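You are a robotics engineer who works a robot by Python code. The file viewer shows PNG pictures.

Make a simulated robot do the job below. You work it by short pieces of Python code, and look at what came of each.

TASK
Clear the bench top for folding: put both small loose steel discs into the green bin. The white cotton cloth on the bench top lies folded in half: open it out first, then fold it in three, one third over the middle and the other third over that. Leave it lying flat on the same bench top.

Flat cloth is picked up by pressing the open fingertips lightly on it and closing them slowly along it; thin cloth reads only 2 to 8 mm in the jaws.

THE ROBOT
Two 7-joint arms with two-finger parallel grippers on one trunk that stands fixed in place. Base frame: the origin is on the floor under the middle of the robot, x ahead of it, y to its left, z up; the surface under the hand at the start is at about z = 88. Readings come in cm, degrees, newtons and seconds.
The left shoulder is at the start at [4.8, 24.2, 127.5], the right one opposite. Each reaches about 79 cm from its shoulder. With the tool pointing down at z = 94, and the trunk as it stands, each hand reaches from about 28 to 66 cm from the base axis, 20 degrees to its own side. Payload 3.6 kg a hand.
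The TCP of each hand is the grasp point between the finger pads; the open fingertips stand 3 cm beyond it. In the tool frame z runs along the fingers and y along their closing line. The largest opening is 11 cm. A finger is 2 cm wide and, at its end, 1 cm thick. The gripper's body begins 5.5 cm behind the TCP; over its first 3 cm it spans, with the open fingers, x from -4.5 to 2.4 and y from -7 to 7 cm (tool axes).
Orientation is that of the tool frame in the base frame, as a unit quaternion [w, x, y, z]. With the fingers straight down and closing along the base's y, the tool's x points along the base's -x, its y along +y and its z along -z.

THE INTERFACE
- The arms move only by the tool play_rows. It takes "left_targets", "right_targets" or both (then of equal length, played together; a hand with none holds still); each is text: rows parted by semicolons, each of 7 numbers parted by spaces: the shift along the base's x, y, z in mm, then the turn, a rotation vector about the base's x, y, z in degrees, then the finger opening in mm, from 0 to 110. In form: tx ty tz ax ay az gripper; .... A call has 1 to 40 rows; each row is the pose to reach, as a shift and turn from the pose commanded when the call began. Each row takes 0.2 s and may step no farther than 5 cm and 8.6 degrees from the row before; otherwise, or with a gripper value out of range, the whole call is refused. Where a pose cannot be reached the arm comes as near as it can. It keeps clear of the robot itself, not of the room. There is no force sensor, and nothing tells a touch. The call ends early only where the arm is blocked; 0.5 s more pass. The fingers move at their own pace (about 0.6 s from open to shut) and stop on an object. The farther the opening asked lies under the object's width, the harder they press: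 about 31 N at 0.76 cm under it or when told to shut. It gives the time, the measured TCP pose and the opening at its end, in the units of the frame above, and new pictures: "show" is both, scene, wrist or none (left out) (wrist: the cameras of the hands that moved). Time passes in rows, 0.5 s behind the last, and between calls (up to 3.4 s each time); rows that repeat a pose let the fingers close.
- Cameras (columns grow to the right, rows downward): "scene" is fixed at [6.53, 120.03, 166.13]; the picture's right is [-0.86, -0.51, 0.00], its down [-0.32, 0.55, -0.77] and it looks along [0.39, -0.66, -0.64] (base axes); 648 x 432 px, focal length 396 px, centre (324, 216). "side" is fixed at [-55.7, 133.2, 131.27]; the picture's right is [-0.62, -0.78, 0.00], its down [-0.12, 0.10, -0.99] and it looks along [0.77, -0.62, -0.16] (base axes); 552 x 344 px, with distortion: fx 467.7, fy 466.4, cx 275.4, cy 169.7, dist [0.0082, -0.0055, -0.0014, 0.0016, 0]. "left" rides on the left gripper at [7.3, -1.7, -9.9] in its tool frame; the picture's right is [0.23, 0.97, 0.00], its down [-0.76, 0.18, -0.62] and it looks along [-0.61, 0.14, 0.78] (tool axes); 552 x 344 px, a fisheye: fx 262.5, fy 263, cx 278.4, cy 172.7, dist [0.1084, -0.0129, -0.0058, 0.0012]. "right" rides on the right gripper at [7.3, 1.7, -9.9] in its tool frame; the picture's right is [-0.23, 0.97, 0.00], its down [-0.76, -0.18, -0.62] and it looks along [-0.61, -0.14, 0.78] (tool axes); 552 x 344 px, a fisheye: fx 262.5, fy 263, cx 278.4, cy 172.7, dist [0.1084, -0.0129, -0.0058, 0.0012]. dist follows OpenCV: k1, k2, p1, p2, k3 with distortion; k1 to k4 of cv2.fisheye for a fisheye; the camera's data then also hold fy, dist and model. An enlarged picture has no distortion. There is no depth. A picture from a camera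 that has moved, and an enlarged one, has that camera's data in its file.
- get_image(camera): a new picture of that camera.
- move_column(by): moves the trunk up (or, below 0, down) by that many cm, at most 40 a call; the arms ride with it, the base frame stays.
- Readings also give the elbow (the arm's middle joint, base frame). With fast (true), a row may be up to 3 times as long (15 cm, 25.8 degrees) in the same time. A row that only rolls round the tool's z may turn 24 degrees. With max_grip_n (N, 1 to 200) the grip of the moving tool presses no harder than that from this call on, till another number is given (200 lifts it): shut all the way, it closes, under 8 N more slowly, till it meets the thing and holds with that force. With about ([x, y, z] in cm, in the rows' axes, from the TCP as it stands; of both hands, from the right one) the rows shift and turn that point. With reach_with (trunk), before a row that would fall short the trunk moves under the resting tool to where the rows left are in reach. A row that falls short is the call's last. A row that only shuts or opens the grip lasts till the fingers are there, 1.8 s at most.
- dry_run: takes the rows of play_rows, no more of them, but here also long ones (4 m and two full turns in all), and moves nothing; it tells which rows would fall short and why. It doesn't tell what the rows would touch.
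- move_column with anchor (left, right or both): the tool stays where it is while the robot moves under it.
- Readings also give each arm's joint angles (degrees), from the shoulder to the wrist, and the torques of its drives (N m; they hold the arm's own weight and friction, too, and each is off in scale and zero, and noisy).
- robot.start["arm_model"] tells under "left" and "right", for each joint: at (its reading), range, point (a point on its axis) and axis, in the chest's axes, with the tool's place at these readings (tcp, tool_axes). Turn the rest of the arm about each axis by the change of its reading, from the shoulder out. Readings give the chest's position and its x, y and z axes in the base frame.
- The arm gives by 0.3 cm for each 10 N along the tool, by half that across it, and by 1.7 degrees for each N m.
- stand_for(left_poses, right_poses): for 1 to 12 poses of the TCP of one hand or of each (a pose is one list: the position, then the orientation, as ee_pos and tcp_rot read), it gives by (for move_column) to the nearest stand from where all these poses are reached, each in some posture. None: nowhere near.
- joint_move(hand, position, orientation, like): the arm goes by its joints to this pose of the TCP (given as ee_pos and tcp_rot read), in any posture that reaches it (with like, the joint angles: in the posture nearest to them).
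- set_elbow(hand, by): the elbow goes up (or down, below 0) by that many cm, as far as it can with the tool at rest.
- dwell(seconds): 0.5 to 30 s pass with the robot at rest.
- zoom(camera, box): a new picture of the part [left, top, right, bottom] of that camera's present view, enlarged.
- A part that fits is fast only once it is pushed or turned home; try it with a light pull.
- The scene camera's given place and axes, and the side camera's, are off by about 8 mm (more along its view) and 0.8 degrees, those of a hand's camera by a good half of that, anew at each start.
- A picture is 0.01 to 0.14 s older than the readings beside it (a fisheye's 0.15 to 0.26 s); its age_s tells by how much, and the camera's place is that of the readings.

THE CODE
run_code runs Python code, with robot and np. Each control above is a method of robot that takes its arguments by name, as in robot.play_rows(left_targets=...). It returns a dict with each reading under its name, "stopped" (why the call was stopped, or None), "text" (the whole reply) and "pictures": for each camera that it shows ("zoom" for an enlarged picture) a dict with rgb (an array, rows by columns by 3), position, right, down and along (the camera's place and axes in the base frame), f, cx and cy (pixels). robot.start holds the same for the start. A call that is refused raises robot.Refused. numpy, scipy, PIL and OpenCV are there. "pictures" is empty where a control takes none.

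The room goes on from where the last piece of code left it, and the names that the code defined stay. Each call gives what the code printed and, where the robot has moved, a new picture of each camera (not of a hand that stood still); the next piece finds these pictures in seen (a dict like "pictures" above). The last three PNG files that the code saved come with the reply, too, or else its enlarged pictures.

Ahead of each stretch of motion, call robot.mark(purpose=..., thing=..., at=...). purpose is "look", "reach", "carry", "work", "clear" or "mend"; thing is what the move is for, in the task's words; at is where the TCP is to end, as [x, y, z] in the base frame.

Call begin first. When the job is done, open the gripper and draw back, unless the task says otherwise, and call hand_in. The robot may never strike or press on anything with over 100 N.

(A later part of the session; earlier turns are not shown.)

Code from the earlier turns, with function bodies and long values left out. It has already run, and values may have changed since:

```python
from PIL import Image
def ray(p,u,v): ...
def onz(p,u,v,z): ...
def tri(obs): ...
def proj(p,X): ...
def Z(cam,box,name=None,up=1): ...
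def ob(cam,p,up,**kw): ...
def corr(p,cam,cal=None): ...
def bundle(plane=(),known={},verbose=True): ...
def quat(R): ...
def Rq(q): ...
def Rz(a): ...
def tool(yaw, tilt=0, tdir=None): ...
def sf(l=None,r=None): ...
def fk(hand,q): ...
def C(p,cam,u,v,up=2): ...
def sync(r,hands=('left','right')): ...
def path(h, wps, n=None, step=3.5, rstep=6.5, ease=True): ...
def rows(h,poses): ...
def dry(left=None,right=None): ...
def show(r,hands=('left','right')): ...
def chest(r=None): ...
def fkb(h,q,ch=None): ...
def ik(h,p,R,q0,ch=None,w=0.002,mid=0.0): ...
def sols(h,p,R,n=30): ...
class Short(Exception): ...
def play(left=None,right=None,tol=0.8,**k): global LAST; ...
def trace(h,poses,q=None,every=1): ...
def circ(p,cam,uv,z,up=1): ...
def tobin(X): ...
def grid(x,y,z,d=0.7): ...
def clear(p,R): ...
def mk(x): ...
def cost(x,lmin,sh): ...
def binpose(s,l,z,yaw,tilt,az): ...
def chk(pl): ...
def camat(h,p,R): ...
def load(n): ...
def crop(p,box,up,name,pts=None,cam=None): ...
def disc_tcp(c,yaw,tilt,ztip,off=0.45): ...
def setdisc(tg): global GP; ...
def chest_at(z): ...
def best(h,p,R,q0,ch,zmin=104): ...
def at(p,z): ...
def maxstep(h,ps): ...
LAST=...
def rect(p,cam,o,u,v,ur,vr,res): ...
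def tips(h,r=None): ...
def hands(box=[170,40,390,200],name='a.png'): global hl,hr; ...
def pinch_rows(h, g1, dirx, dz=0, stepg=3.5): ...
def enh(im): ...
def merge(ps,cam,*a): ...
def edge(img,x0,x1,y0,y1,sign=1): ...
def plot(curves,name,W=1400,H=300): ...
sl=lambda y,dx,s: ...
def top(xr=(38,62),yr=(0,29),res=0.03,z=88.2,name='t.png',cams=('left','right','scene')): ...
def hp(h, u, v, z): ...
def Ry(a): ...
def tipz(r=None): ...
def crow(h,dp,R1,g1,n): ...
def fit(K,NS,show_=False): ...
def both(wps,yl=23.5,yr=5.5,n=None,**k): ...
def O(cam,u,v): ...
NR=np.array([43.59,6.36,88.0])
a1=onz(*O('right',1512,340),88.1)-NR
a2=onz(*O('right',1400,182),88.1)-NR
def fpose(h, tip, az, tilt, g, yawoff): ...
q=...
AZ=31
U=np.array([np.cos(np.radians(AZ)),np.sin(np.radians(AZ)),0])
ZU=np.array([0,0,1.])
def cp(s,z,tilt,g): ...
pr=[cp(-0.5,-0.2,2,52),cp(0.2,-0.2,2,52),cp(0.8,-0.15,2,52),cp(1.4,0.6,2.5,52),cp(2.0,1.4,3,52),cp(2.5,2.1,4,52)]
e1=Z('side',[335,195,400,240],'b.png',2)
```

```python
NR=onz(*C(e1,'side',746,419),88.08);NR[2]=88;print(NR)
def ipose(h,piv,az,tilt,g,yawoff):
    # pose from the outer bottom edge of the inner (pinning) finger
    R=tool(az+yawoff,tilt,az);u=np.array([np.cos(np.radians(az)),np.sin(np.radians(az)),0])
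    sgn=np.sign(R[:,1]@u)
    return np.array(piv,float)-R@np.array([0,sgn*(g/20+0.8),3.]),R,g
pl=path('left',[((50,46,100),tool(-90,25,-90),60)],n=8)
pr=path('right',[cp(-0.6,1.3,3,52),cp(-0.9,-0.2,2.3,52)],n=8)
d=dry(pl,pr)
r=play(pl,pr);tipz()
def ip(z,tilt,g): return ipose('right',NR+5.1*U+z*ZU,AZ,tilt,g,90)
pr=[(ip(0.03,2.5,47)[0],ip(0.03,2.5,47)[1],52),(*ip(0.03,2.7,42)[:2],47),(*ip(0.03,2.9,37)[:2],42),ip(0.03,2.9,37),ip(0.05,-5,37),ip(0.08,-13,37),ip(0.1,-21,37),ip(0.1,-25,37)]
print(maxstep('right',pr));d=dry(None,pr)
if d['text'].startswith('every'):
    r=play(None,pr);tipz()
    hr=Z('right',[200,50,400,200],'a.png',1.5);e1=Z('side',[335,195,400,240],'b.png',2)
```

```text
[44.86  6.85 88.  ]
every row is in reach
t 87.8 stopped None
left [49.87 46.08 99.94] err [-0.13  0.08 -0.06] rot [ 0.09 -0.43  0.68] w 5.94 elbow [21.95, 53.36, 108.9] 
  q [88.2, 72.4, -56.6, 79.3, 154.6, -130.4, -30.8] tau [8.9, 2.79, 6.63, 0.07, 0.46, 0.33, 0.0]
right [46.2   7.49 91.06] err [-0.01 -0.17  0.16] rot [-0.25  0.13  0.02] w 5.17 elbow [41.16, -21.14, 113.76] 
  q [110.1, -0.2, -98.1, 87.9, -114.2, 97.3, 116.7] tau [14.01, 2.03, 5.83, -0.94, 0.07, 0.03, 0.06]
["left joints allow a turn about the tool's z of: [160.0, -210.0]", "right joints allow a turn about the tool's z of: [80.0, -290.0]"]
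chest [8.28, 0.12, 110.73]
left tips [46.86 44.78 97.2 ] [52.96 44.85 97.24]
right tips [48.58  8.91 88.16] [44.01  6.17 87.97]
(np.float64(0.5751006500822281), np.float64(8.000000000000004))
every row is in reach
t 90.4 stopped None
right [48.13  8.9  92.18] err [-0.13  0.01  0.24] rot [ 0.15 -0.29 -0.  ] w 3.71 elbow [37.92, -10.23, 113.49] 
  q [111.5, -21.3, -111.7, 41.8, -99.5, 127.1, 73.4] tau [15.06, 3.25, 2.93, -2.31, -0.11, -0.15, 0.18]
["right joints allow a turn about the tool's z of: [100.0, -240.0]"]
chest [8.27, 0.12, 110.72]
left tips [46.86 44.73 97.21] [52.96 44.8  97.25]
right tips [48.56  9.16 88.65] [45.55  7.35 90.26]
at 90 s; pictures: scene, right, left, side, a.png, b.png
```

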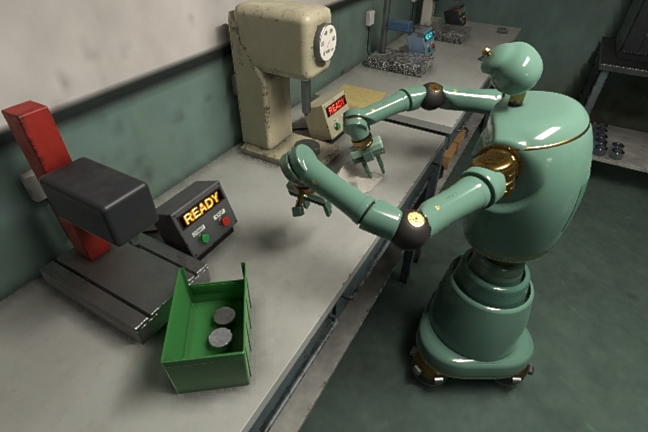

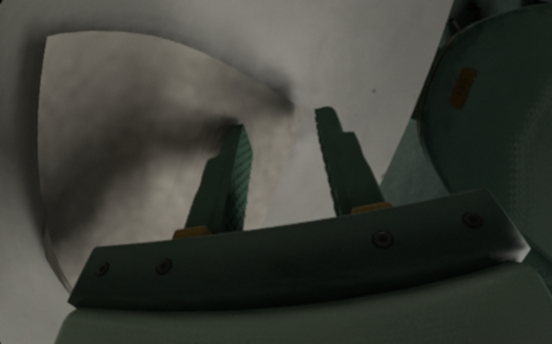

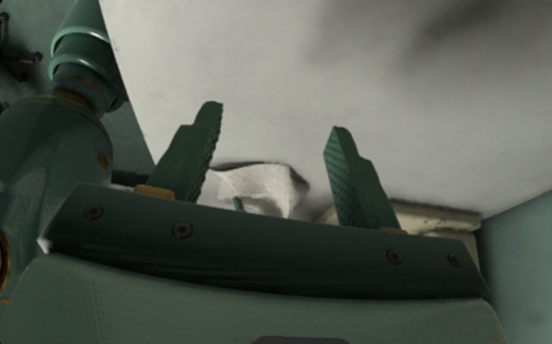

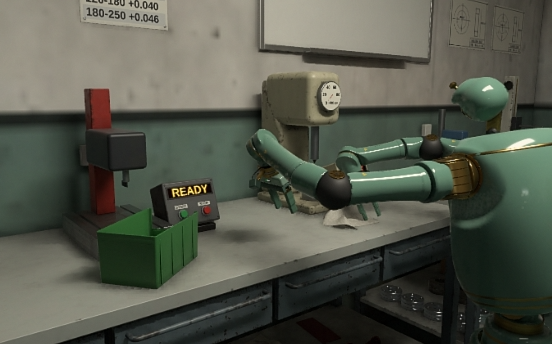

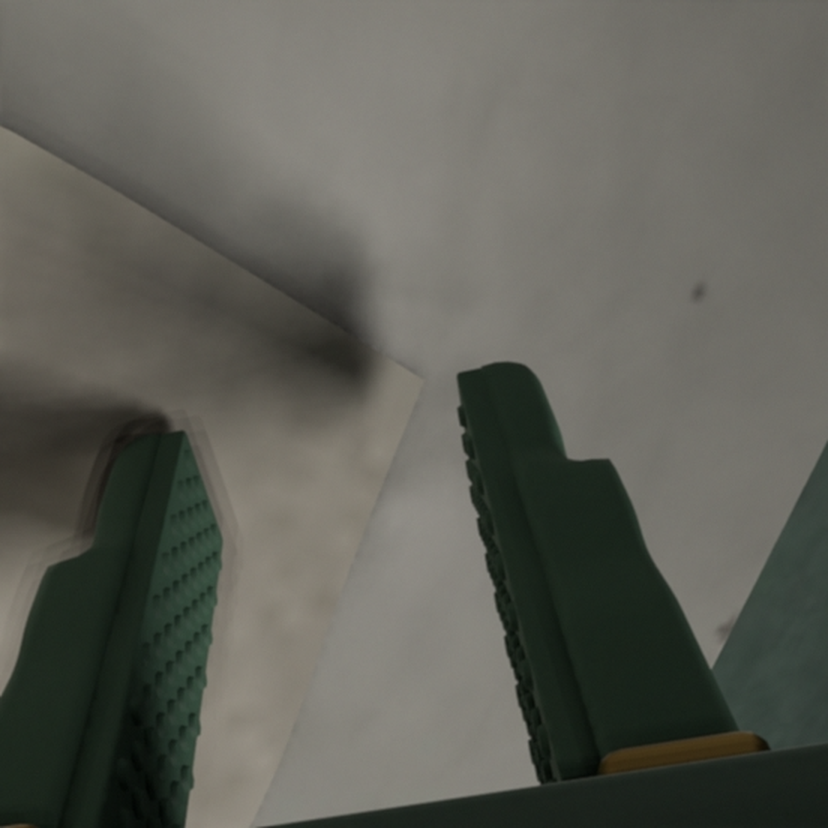

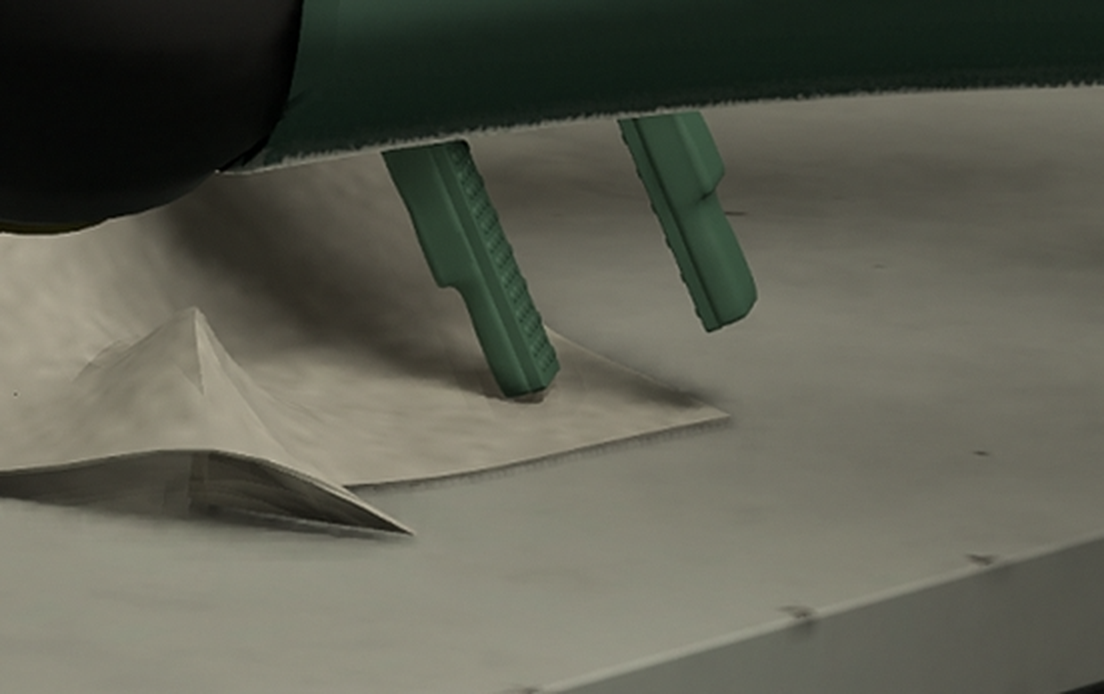

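```python
c_=tri([C(e1,'side',731,418),C(hr,'right',423,378,1.5)]);print(c_)
pr=[ip(0.08,-18,41),ip(0.06,-11,47),ip(0.04,-4,52),ip(0.0,2.2,52),(*ip(0.0,2.4,46)[:2],52),(*ip(0.0,2.7,40)[:2],46),(*ip(0.0,3,34)[:2],40),(*ip(0.0,3.2,30)[:2],34),ip(0.0,3.2,30)]
r=play(None,pr);tipz()
hr=Z('right',[220,70,350,180],'a.png',1.5);e1=Z('side',[350,208,395,236],'b.png',2)
```

```text
(array([45.17,  6.95, 88.06]), [0.03, 0.03])
t 92.4 stopped None
right [46.9   8.03 91.15] err [-0.22 -0.18  0.28] rot [-0.19  0.2   0.28] w 2.87 elbow [41.29, -20.59, 114.31] 
  q [111.0, -1.2, -99.3, 85.8, -112.5, 95.2, 116.1] tau [14.89, 2.61, 6.26, -1.44, -0.52, -0.95, 0.12]
["right joints allow a turn about the tool's z of: [60.0, -290.0]"]
chest [8.18, 0.07, 110.69]
left tips [46.77 44.72 97.24] [52.87 44.79 97.28]
right tips [48.33  8.89 88.23] [45.74  7.32 88.08]
at 92 s; pictures: scene, right, side, a.png, b.png
```

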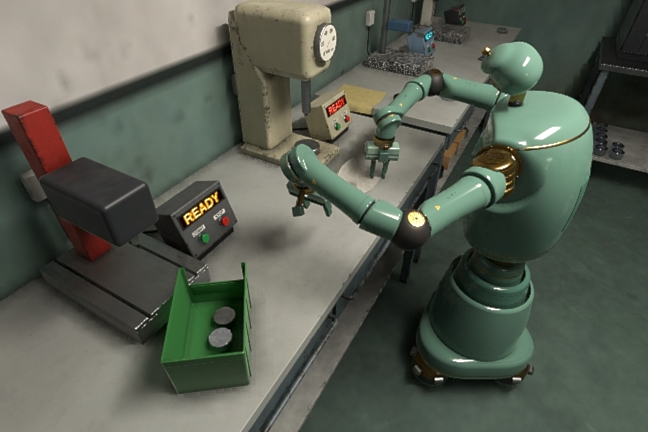

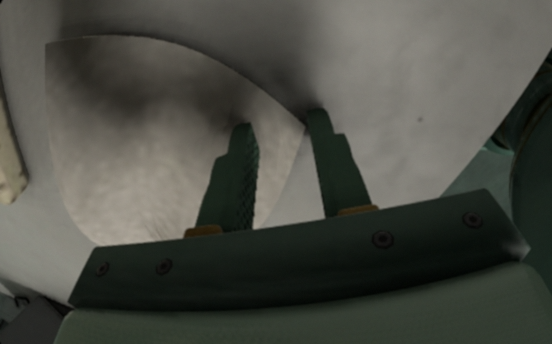

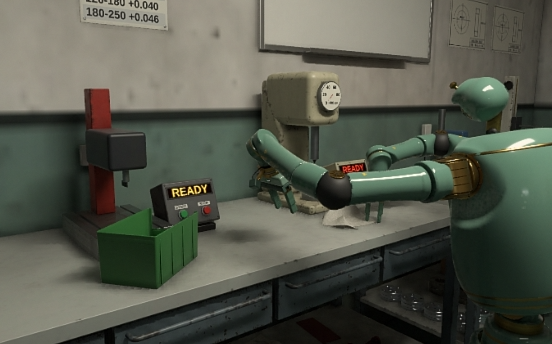

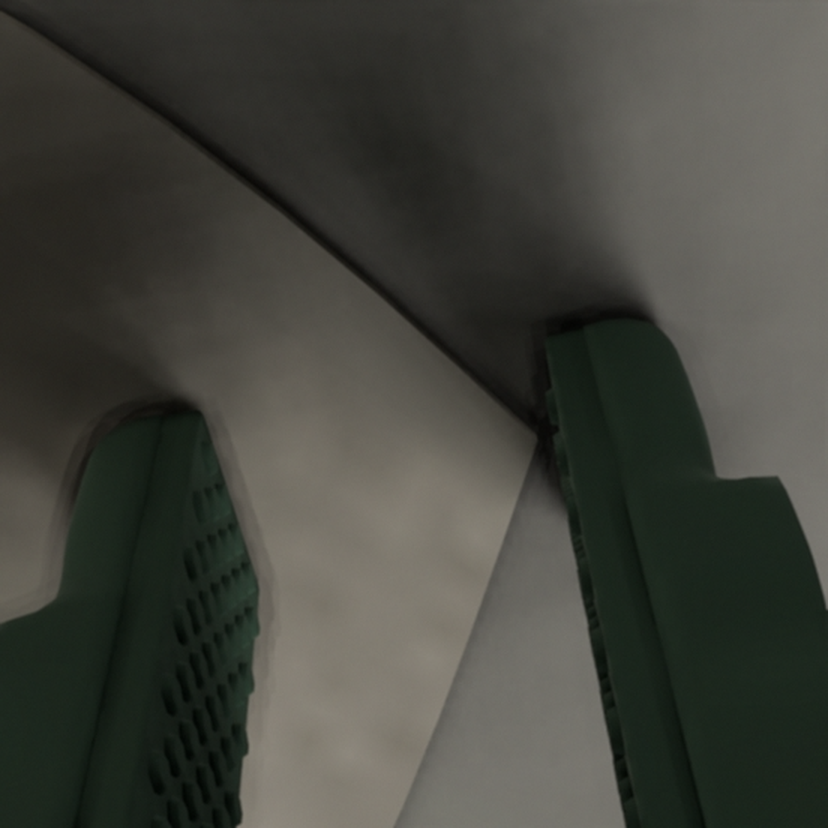

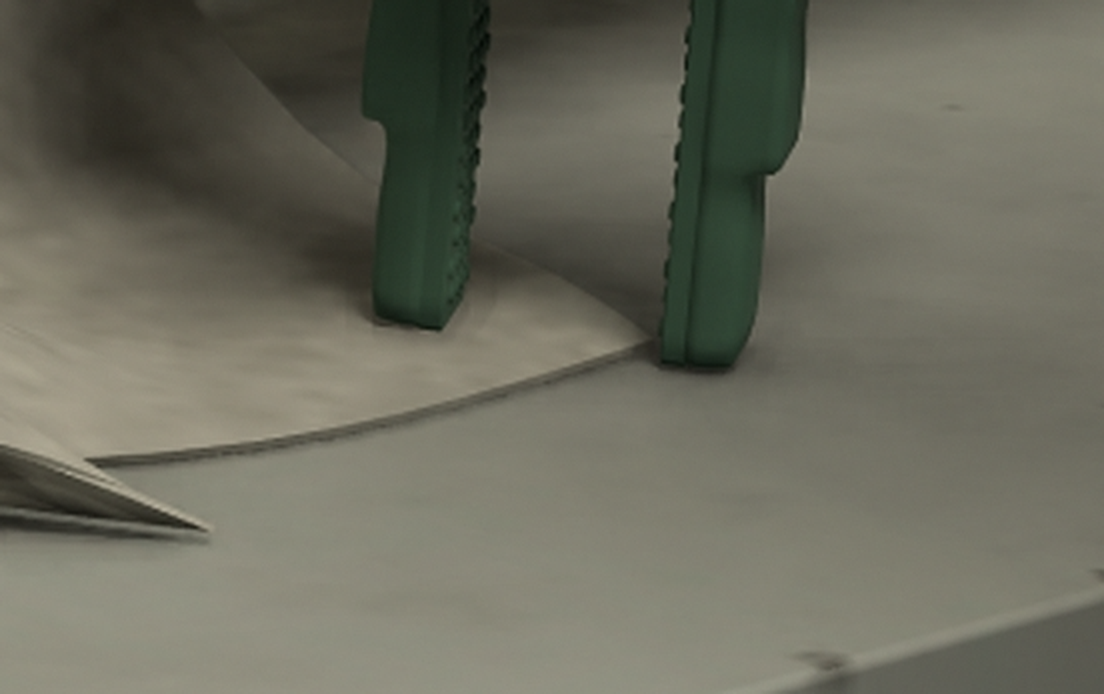

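```python
pr=[ip(0.05,-3,30),ip(0.08,-9,30)]
r=play(None,pr);tipz()
hr=Z('right',[220,70,350,180],'a.png',1.5);e1=Z('side',[350,208,395,236],'b.png',2)
```

```text
t 93.6 stopped None
right [47.69  8.47 91.48] err [ 0.   -0.08  0.08] rot [-0.14 -0.11  0.28] w 3.01 elbow [40.1, -16.98, 114.31] 
  q [112.0, -8.1, -102.1, 69.9, -104.3, 105.5, 100.8] tau [16.18, 3.36, 5.84, -0.94, 0.08, -0.04, 0.12]
["right joints allow a turn about the tool's z of: [70.0, -270.0]"]
chest [8.22, 0.11, 110.69]
left tips [46.82 44.73 97.2 ] [52.92 44.8  97.24]
right tips [48.63  9.03 88.27] [45.96  7.41 88.76]
at 94 s; pictures: scene, right, side, a.png, b.png
```

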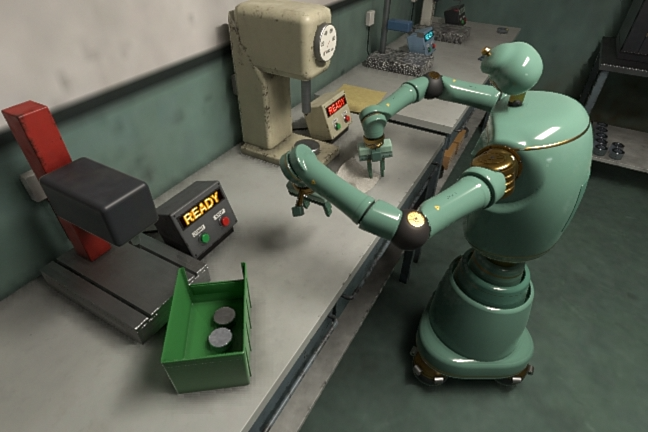

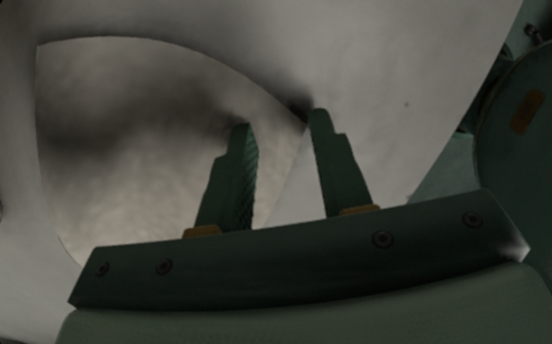

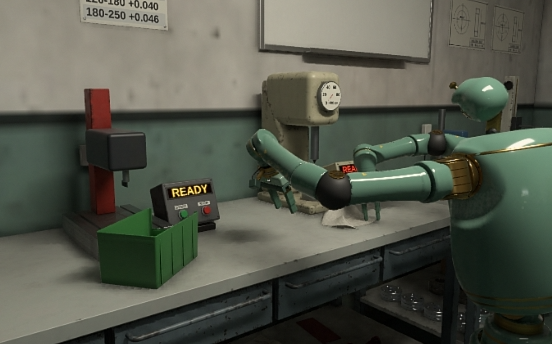

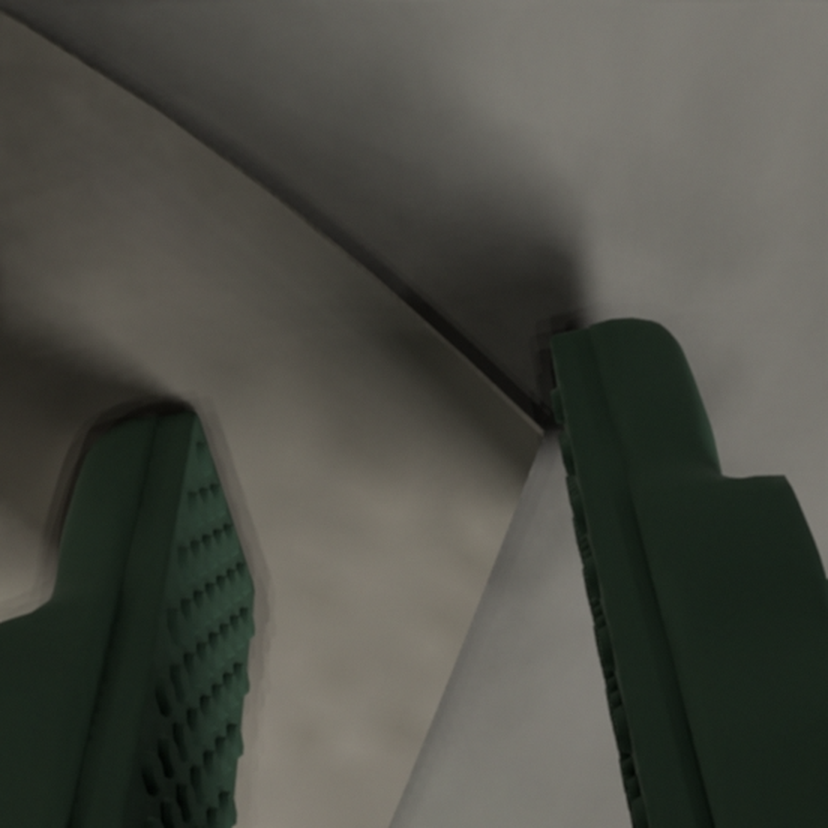

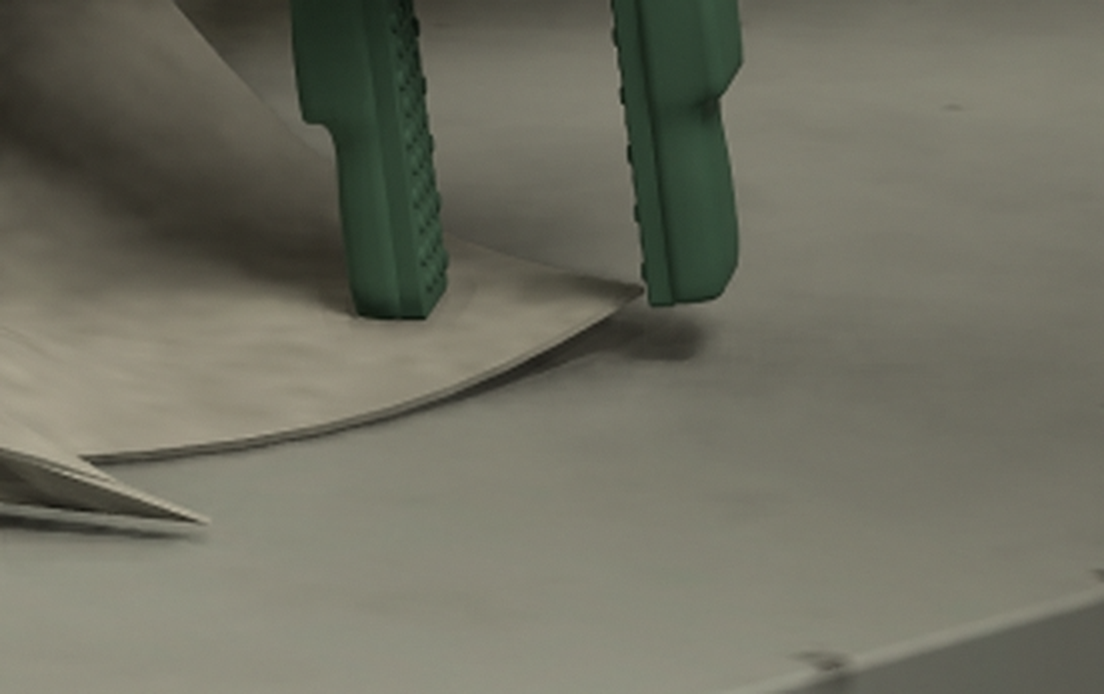

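```python
pr=[ip(0.08,-15.5,30),ip(0.1,-21,27),cp(2.1,1.85,-19,27),cp(2.4,2.25,-12,27),cp(2.7,2.45,-4,31),cp(3.0,2.45,4,35),cp(3.3,2.35,12,35)]
print(maxstep('right',pr));d=dry(None,pr)
if d['text'].startswith('every'):
    r=play(None,pr);tipz()
    hr=Z('right',[220,70,350,180],'a.png',1.5);e1=Z('side',[345,203,395,236],'b.png',2)
```

```text
(np.float64(0.6567838796628134), np.float64(8.0))
every row is in reach
t 95.4 stopped None
right [48.59  9.03 93.88] err [-0.03 -0.08  0.23] rot [ 0.05 -0.37  0.08] w 3.48 elbow [41.01, -21.53, 115.63] 
  q [114.1, 0.5, -98.4, 89.6, -115.9, 89.7, 122.1] tau [15.66, 2.74, 7.51, -1.75, -0.15, -0.26, 0.06]
["right joints allow a turn about the tool's z of: [70.0, -290.0]"]
chest [8.23, 0.1, 110.68]
left tips [46.81 44.74 97.19] [52.91 44.81 97.23]
right tips [50.67 10.27 91.34] [47.62  8.44 90.56]
at 95 s; pictures: scene, right, side, a.png, b.png
```

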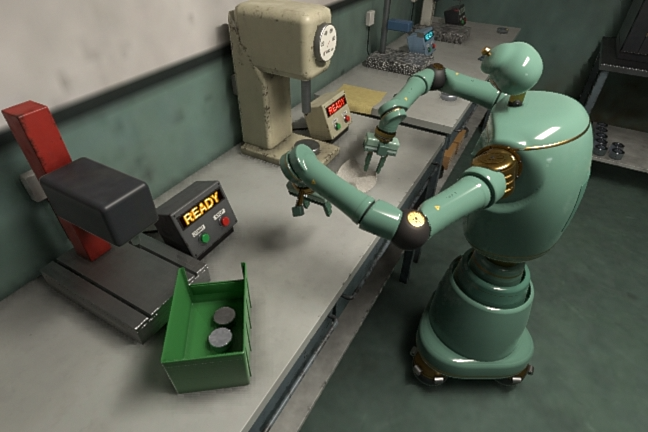

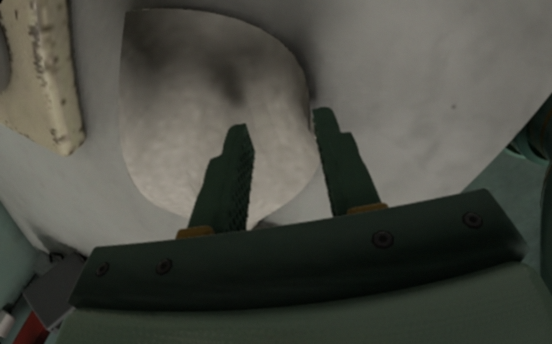

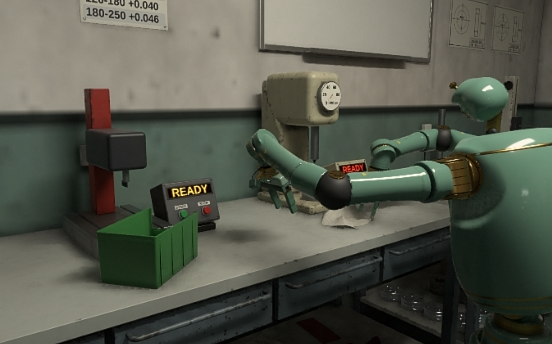

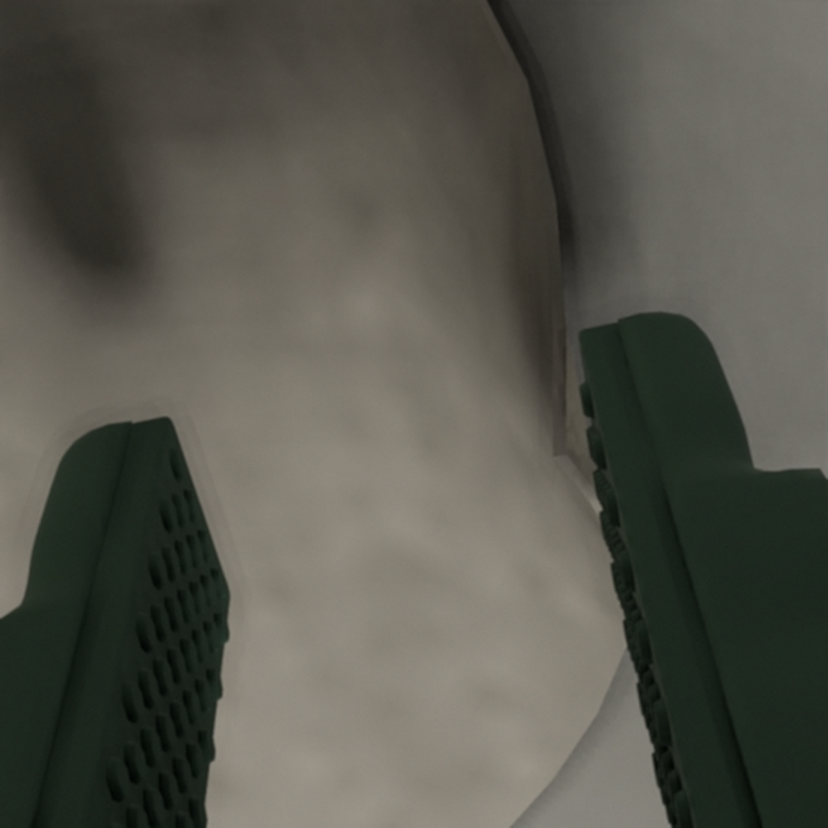

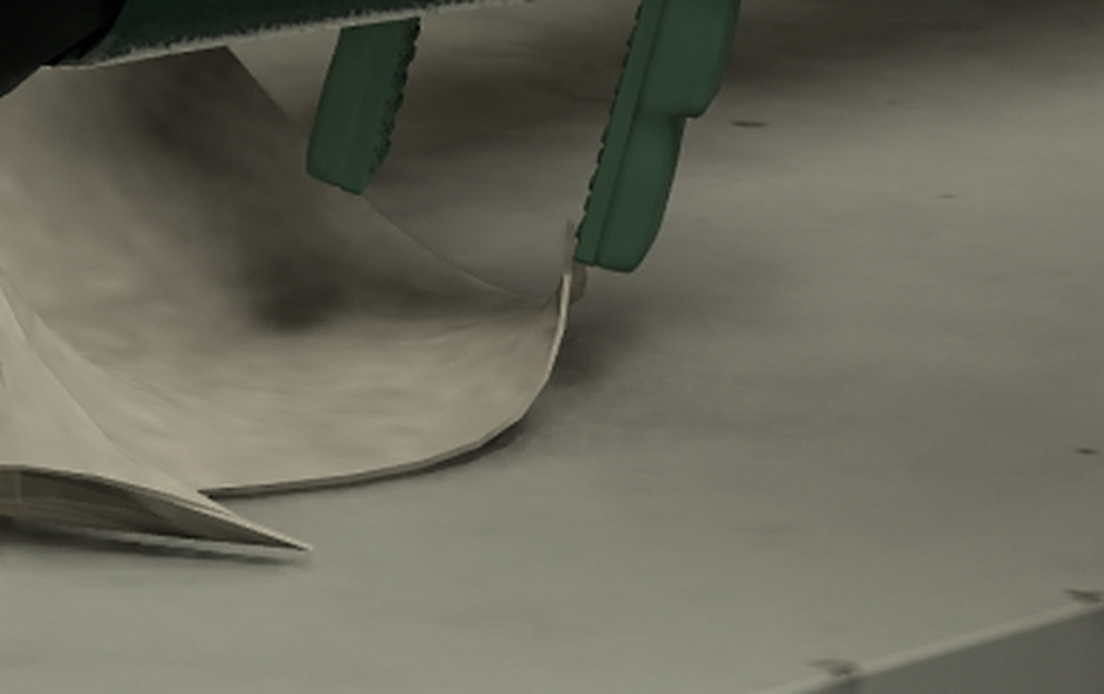

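```python
pr=[cp(3.25,1.7,10,35),cp(3.2,1.1,8,35),(*cp(3.2,1.1,8,22)[:2],35),(*cp(3.2,1.1,8,10)[:2],22),(*cp(3.2,1.1,8,2)[:2],10),(*cp(3.2,1.1,8,2)[:2],0)]
r=play(None,pr);tipz()
hr=Z('right',[220,70,350,180],'a.png',1.5);e1=Z('side',[345,203,395,236],'b.png',2)
```

```text
t 97.2 stopped None
right [47.16  8.31 92.27] err [-0.17 -0.03  0.19] rot [-0.06  0.08  0.06] w 0.22 elbow [40.63, -21.28, 115.19] 
  q [112.9, 0.3, -99.4, 89.8, -114.1, 91.5, 121.0] tau [16.07, 2.42, 6.92, -1.53, -0.09, -0.24, 0.04]
["right joints allow a turn about the tool's z of: [70.0, -290.0]"]
chest [8.23, 0.11, 110.69]
left tips [46.82 44.74 97.19] [52.92 44.81 97.23]
right tips [47.67  8.62 89.32] [47.35  8.43 89.27]
at 97 s; pictures: scene, right, side, a.png, b.png
```

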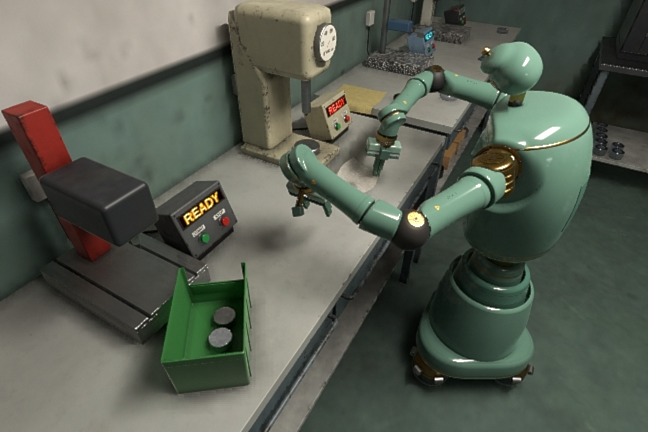

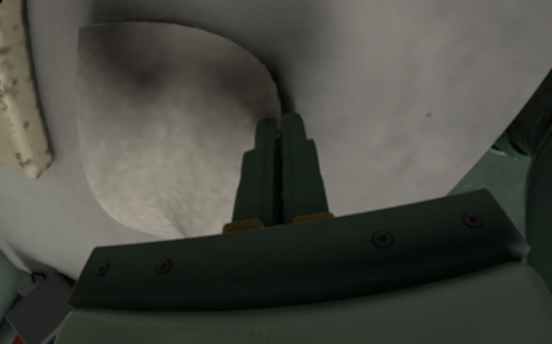

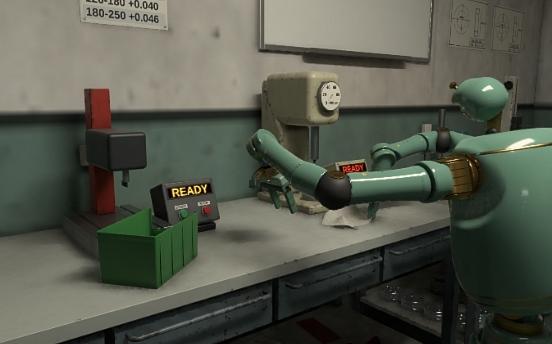

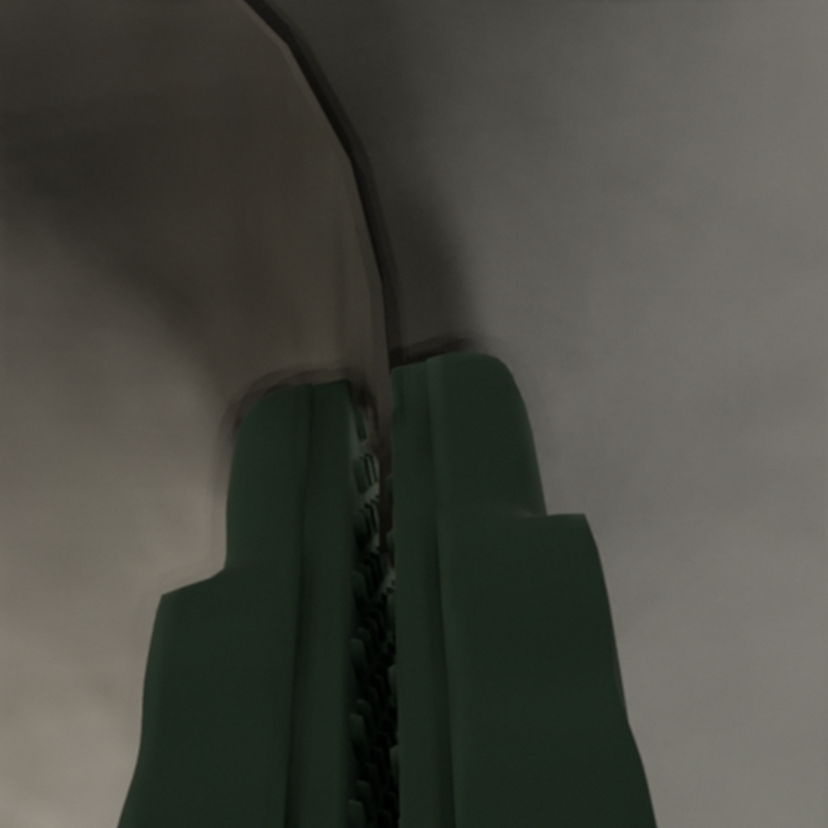

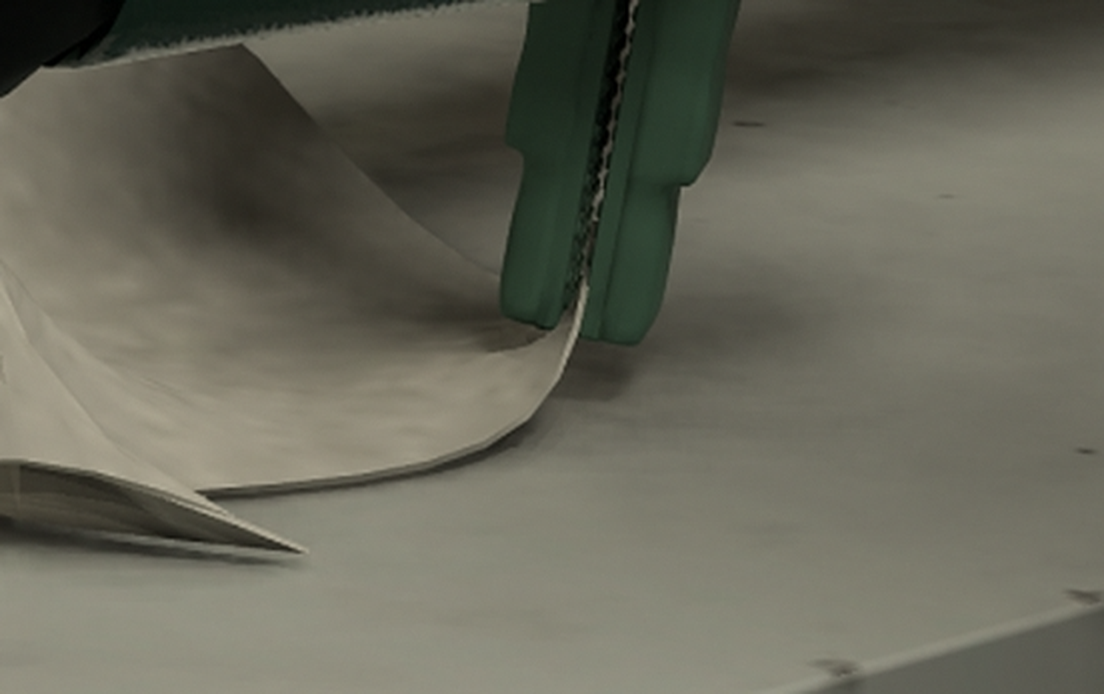

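```python
def hp_(tip,az,tilt,g=0): return (*fpose('right',tip,az,tilt,2,90)[:2],g)
pr=path('right',[hp_((49,10,97),34,14),hp_((53,15,109),39,28),hp_((57,19,116.5),42,40)],step=2.8)
trace('right',pr,every=4);print(maxstep('right',pr));d=dry(None,pr)
if d['text'].startswith('every'):
    robot.mark(purpose='mend',thing='white cotton cloth',at=list(map(float,pr[-1][0])))
    r=play(None,pr)
    es=Z('scene',[270,90,420,210],'a.png',2);e1=Z('side',[265,125,405,235],'b.png',2)
```

```text
1 [47.48  8.49 93.5 ] [ 114.    1.  -99.   90. -114.   92.  120.] 0.00 [ 41. -21. 116.]
5 [ 48.74   9.97 101.19] [ 121.    0.  -94.   87. -112.   94.  115.] 0.00 [ 40. -21. 120.]
9 [ 51.79  13.95 111.2 ] [ 128.   -4.  -88.   76. -111.   91.  107.] 0.00 [ 38. -19. 124.]
13 [ 54.96  17.15 117.75] [ 131.   -8.  -84.   63. -112.   86.  100.] 0.00 [ 37. -17. 125.]
14 [ 55.62  17.76 118.86] [ 131.   -9.  -83.   61. -112.   84.   99.] 0.00 [ 37. -16. 125.]
(np.float64(2.895031537504839), np.float64(3.416522332507974))
every row is in reach
t 100.4 stopped None
right [ 55.34  17.72 118.83] err [-0.28 -0.04 -0.03] rot [-0.21 -0.3   0.03] w 0.22 elbow [36.79, -16.35, 124.93] 
  q [131.5, -8.9, -83.0, 61.8, -112.5, 84.3, 99.8] tau [15.44, 6.26, 5.72, -2.45, -0.48, -0.92, 0.12]
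["right joints allow a turn about the tool's z of: [90.0, -270.0]"]
chest [8.22, 0.11, 110.68]
at 101 s; pictures: scene, right, side, a.png, b.png
```

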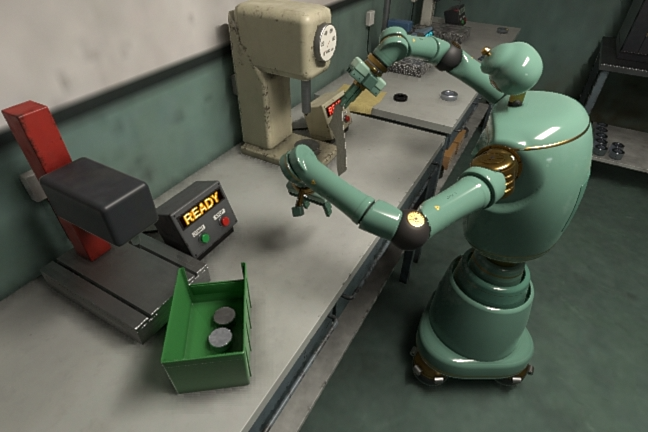

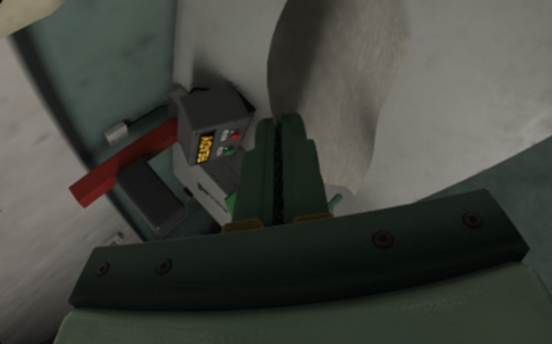

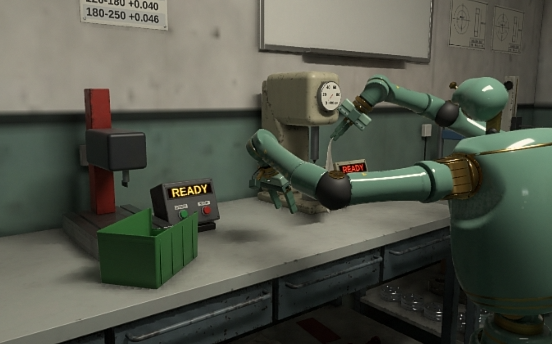

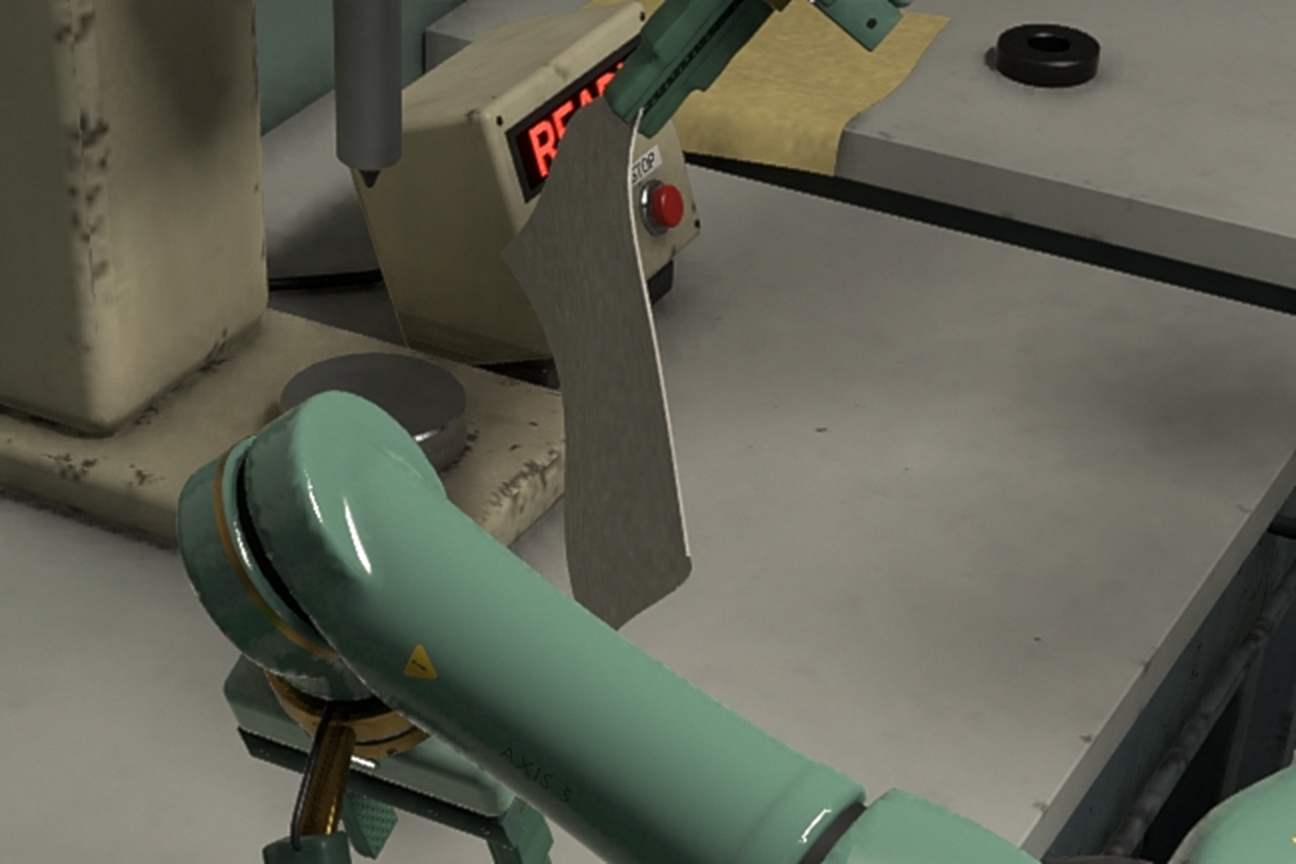

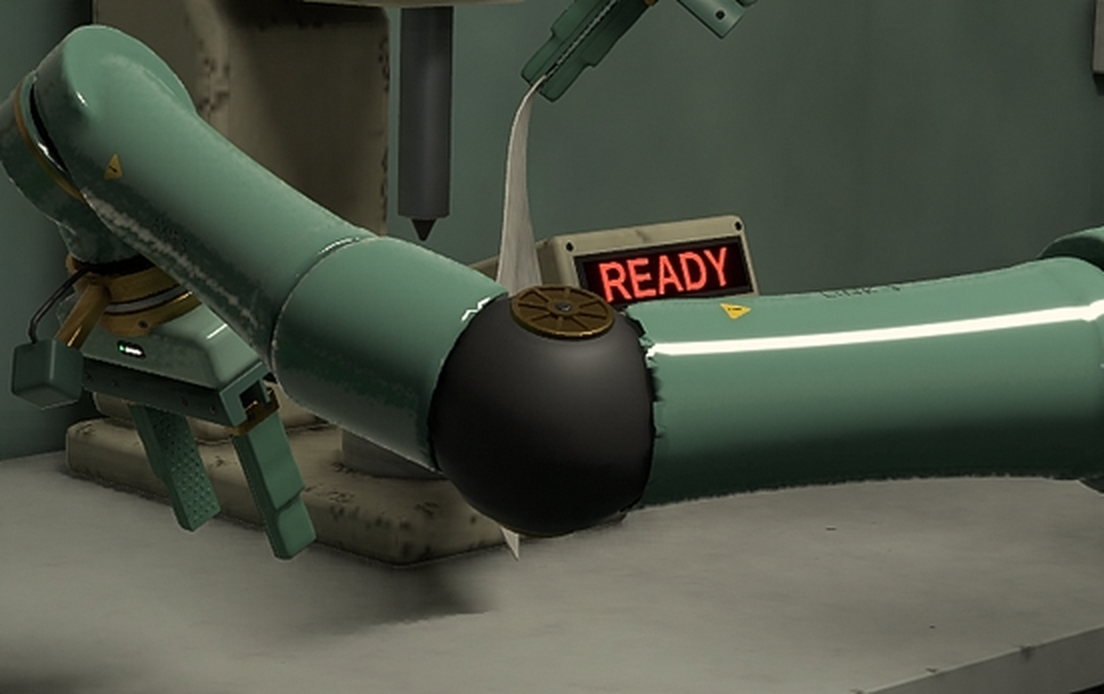

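```python
hl=Z('left',[200,130,360,240],'a.png',2)
o,dv=ray(*C(e1,'side',518,560))
for y in (17,19,21,23): print(o+dv*(y-o[1])/dv[1])
```

```text
[59.27 17.   89.73]
[57.29 19.   90.44]
[55.31 21.   91.16]
[53.34 23.   91.87]
at 103 s; pictures: a.png
```

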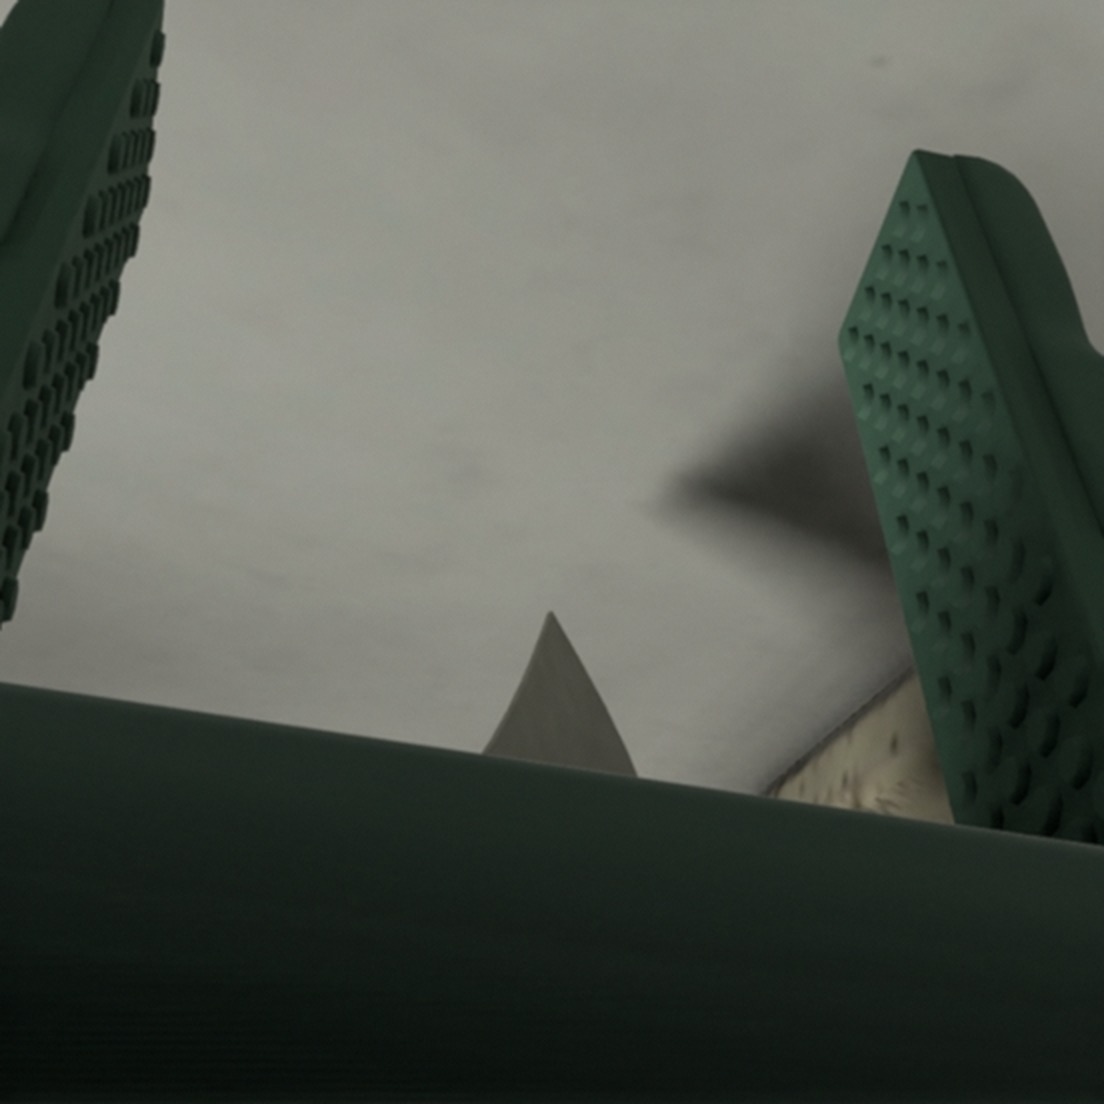

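```python
r=robot.dwell(seconds=1.0);LAST=r
e1=Z('side',[305,205,355,235],'b.png',1);hl=Z('left',[240,160,320,230]);print(tri([C(e1,'side',1,1,1),C(hl,'left',1,1,1)])[1])
Image.fromarray(hl['rgb']).save('a.png')
B0=np.array([59.6,22.2,88.0]);Dg=np.array([np.cos(np.radians(48.3)),np.sin(np.radians(48.3)),0]);U2=np.array([np.cos(np.radians(42)),np.sin(np.radians(42)),0])
def lay(h,e,tilt):
    hinge=B0-(max(0,25.1-h)+e)*Dg+h*ZU
    return hp_(hinge-1.3*np.sin(np.radians(tilt))*U2+(1.3*np.cos(np.radians(tilt))+0.1)*ZU,42,tilt)
pr=path('right',[lay(26.3,-0.3,46),lay(24.8,0.6,46),lay(22.5,2,45),lay(15,2.8,42),lay(5,1.8,37),lay(0.1,0.7,35)],step=2.0)
trace('right',pr,every=4);print(len(pr),maxstep('right',pr));d=dry(None,pr)
```

```text
[1.06, 1.06]
1 [ 56.66  19.15 118.6 ] [ 130.  -11.  -83.   58. -114.   81.  100.] 0.00 [ 37. -15. 124.]
5 [ 56.41  19.12 115.55] [ 126.   -8.  -84.   68. -119.   75.  110.] 0.00 [ 38. -17. 123.]
9 [ 52.47  14.68 111.46] [ 125.    3.  -86.   90. -124.   77.  121.] 0.00 [ 39. -23. 122.]
13 [ 48.27   9.94 105.33] [ 121.   11.  -90.  109. -131.   78.  132.] 0.00 [ 40. -27. 120.]
17 [44.62  5.81 99.23] [ 117.   17.  -95.  122. -138.   79.  140.] 0.00 [ 40. -31. 117.]
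21 [42.08  2.94 94.52] [ 114.   20. -100.  130. -145.   79.  145.] 0.00 [ 40. -32. 115.]
24 [40.73  1.42 91.78] [ 111.   22. -104.  134. -150.   80.  147.] 0.00 [ 40. -33. 114.]
24 (np.float64(2.243216777625459), np.float64(2.7948120967581054))
every row is in reach
at 104 s; pictures: scene, side, b.png, a.png
```

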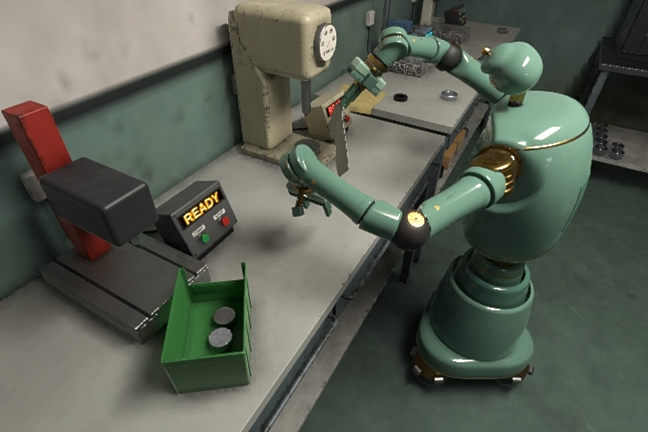

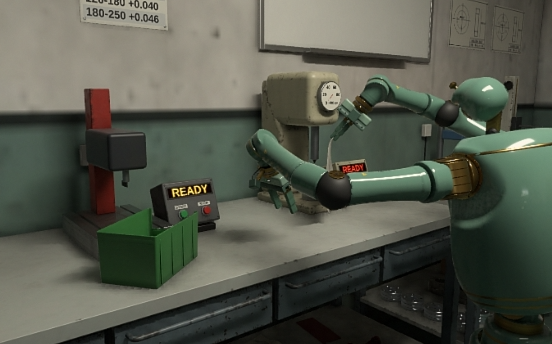

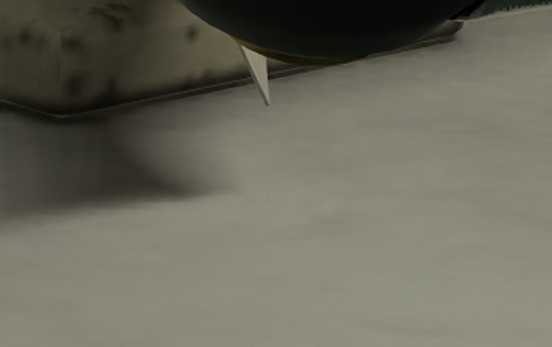

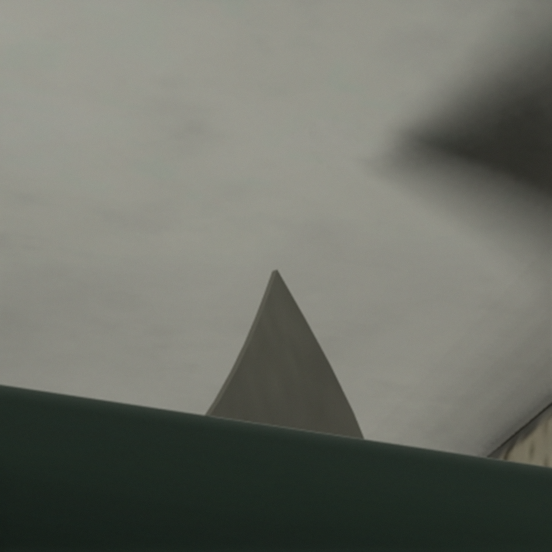

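```python
bc,err=tri([C(e1,'side',269,106,1),C(hl,'left',276,270,1)]);t=tips('right');tp=sum(t)/4;print(bc,err,tp)
HL=tp[2]-1.0-bc[2];print(HL)
def lay(h,e,tilt):
    hinge=B0-(max(0,HL-h)+e)*Dg+h*ZU
    return hp_(hinge-1.3*np.sin(np.radians(tilt))*U2+(1.3*np.cos(np.radians(tilt)))*ZU,42,tilt)
pr=path('right',[lay(HL+0.9,-1.0,47),lay(HL-0.1,0.2,47),lay(HL-0.8,2.2,46),lay(HL-3,3.0,45),lay(15,3.0,42),lay(5,1.8,37),lay(0.2,0.7,34)],step=2.0)
print(len(pr),maxstep('right',pr));d=dry(None,pr)
if d['text'].startswith('every'):
    robot.mark(purpose='mend',thing='white cotton cloth',at=list(map(float,pr[-1][0])))
    r=play(None,pr);tipz()
    es=Z('scene',[310,145,420,220],'a.png',2);e1=Z('side',[300,195,410,245],'b.png',2);hr=Z('right',[0,0,400,260],'c.png',1.5)
```

```text
[55.01 21.34 91.24] [0.02, 0.02] [ 56.84  18.97 116.64]
24.405033636464637
25 (np.float64(2.181113686111239), np.float64(2.556159714825255))
every row is in reach
t 109.6 stopped None
right [41.24  1.96 91.86] err [-0.07 -0.09  0.04] rot [0.15 0.04 0.01] w 0.22 elbow [39.84, -32.62, 114.06] 
  q [111.3, 20.9, -103.1, 131.6, -147.9, 79.4, 146.2] tau [13.35, 2.45, 6.57, -0.19, -0.56, -0.55, 0.06]
["right joints allow a turn about the tool's z of: [50.0, -360.0]"]
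chest [8.21, 0.1, 110.74]
left tips [46.82 44.73 97.19] [52.92 44.8  97.23]
right tips [42.6   3.19 89.48] [42.37  2.98 89.27]
at 110 s; pictures: scene, right, side, a.png, b.png, c.png
```

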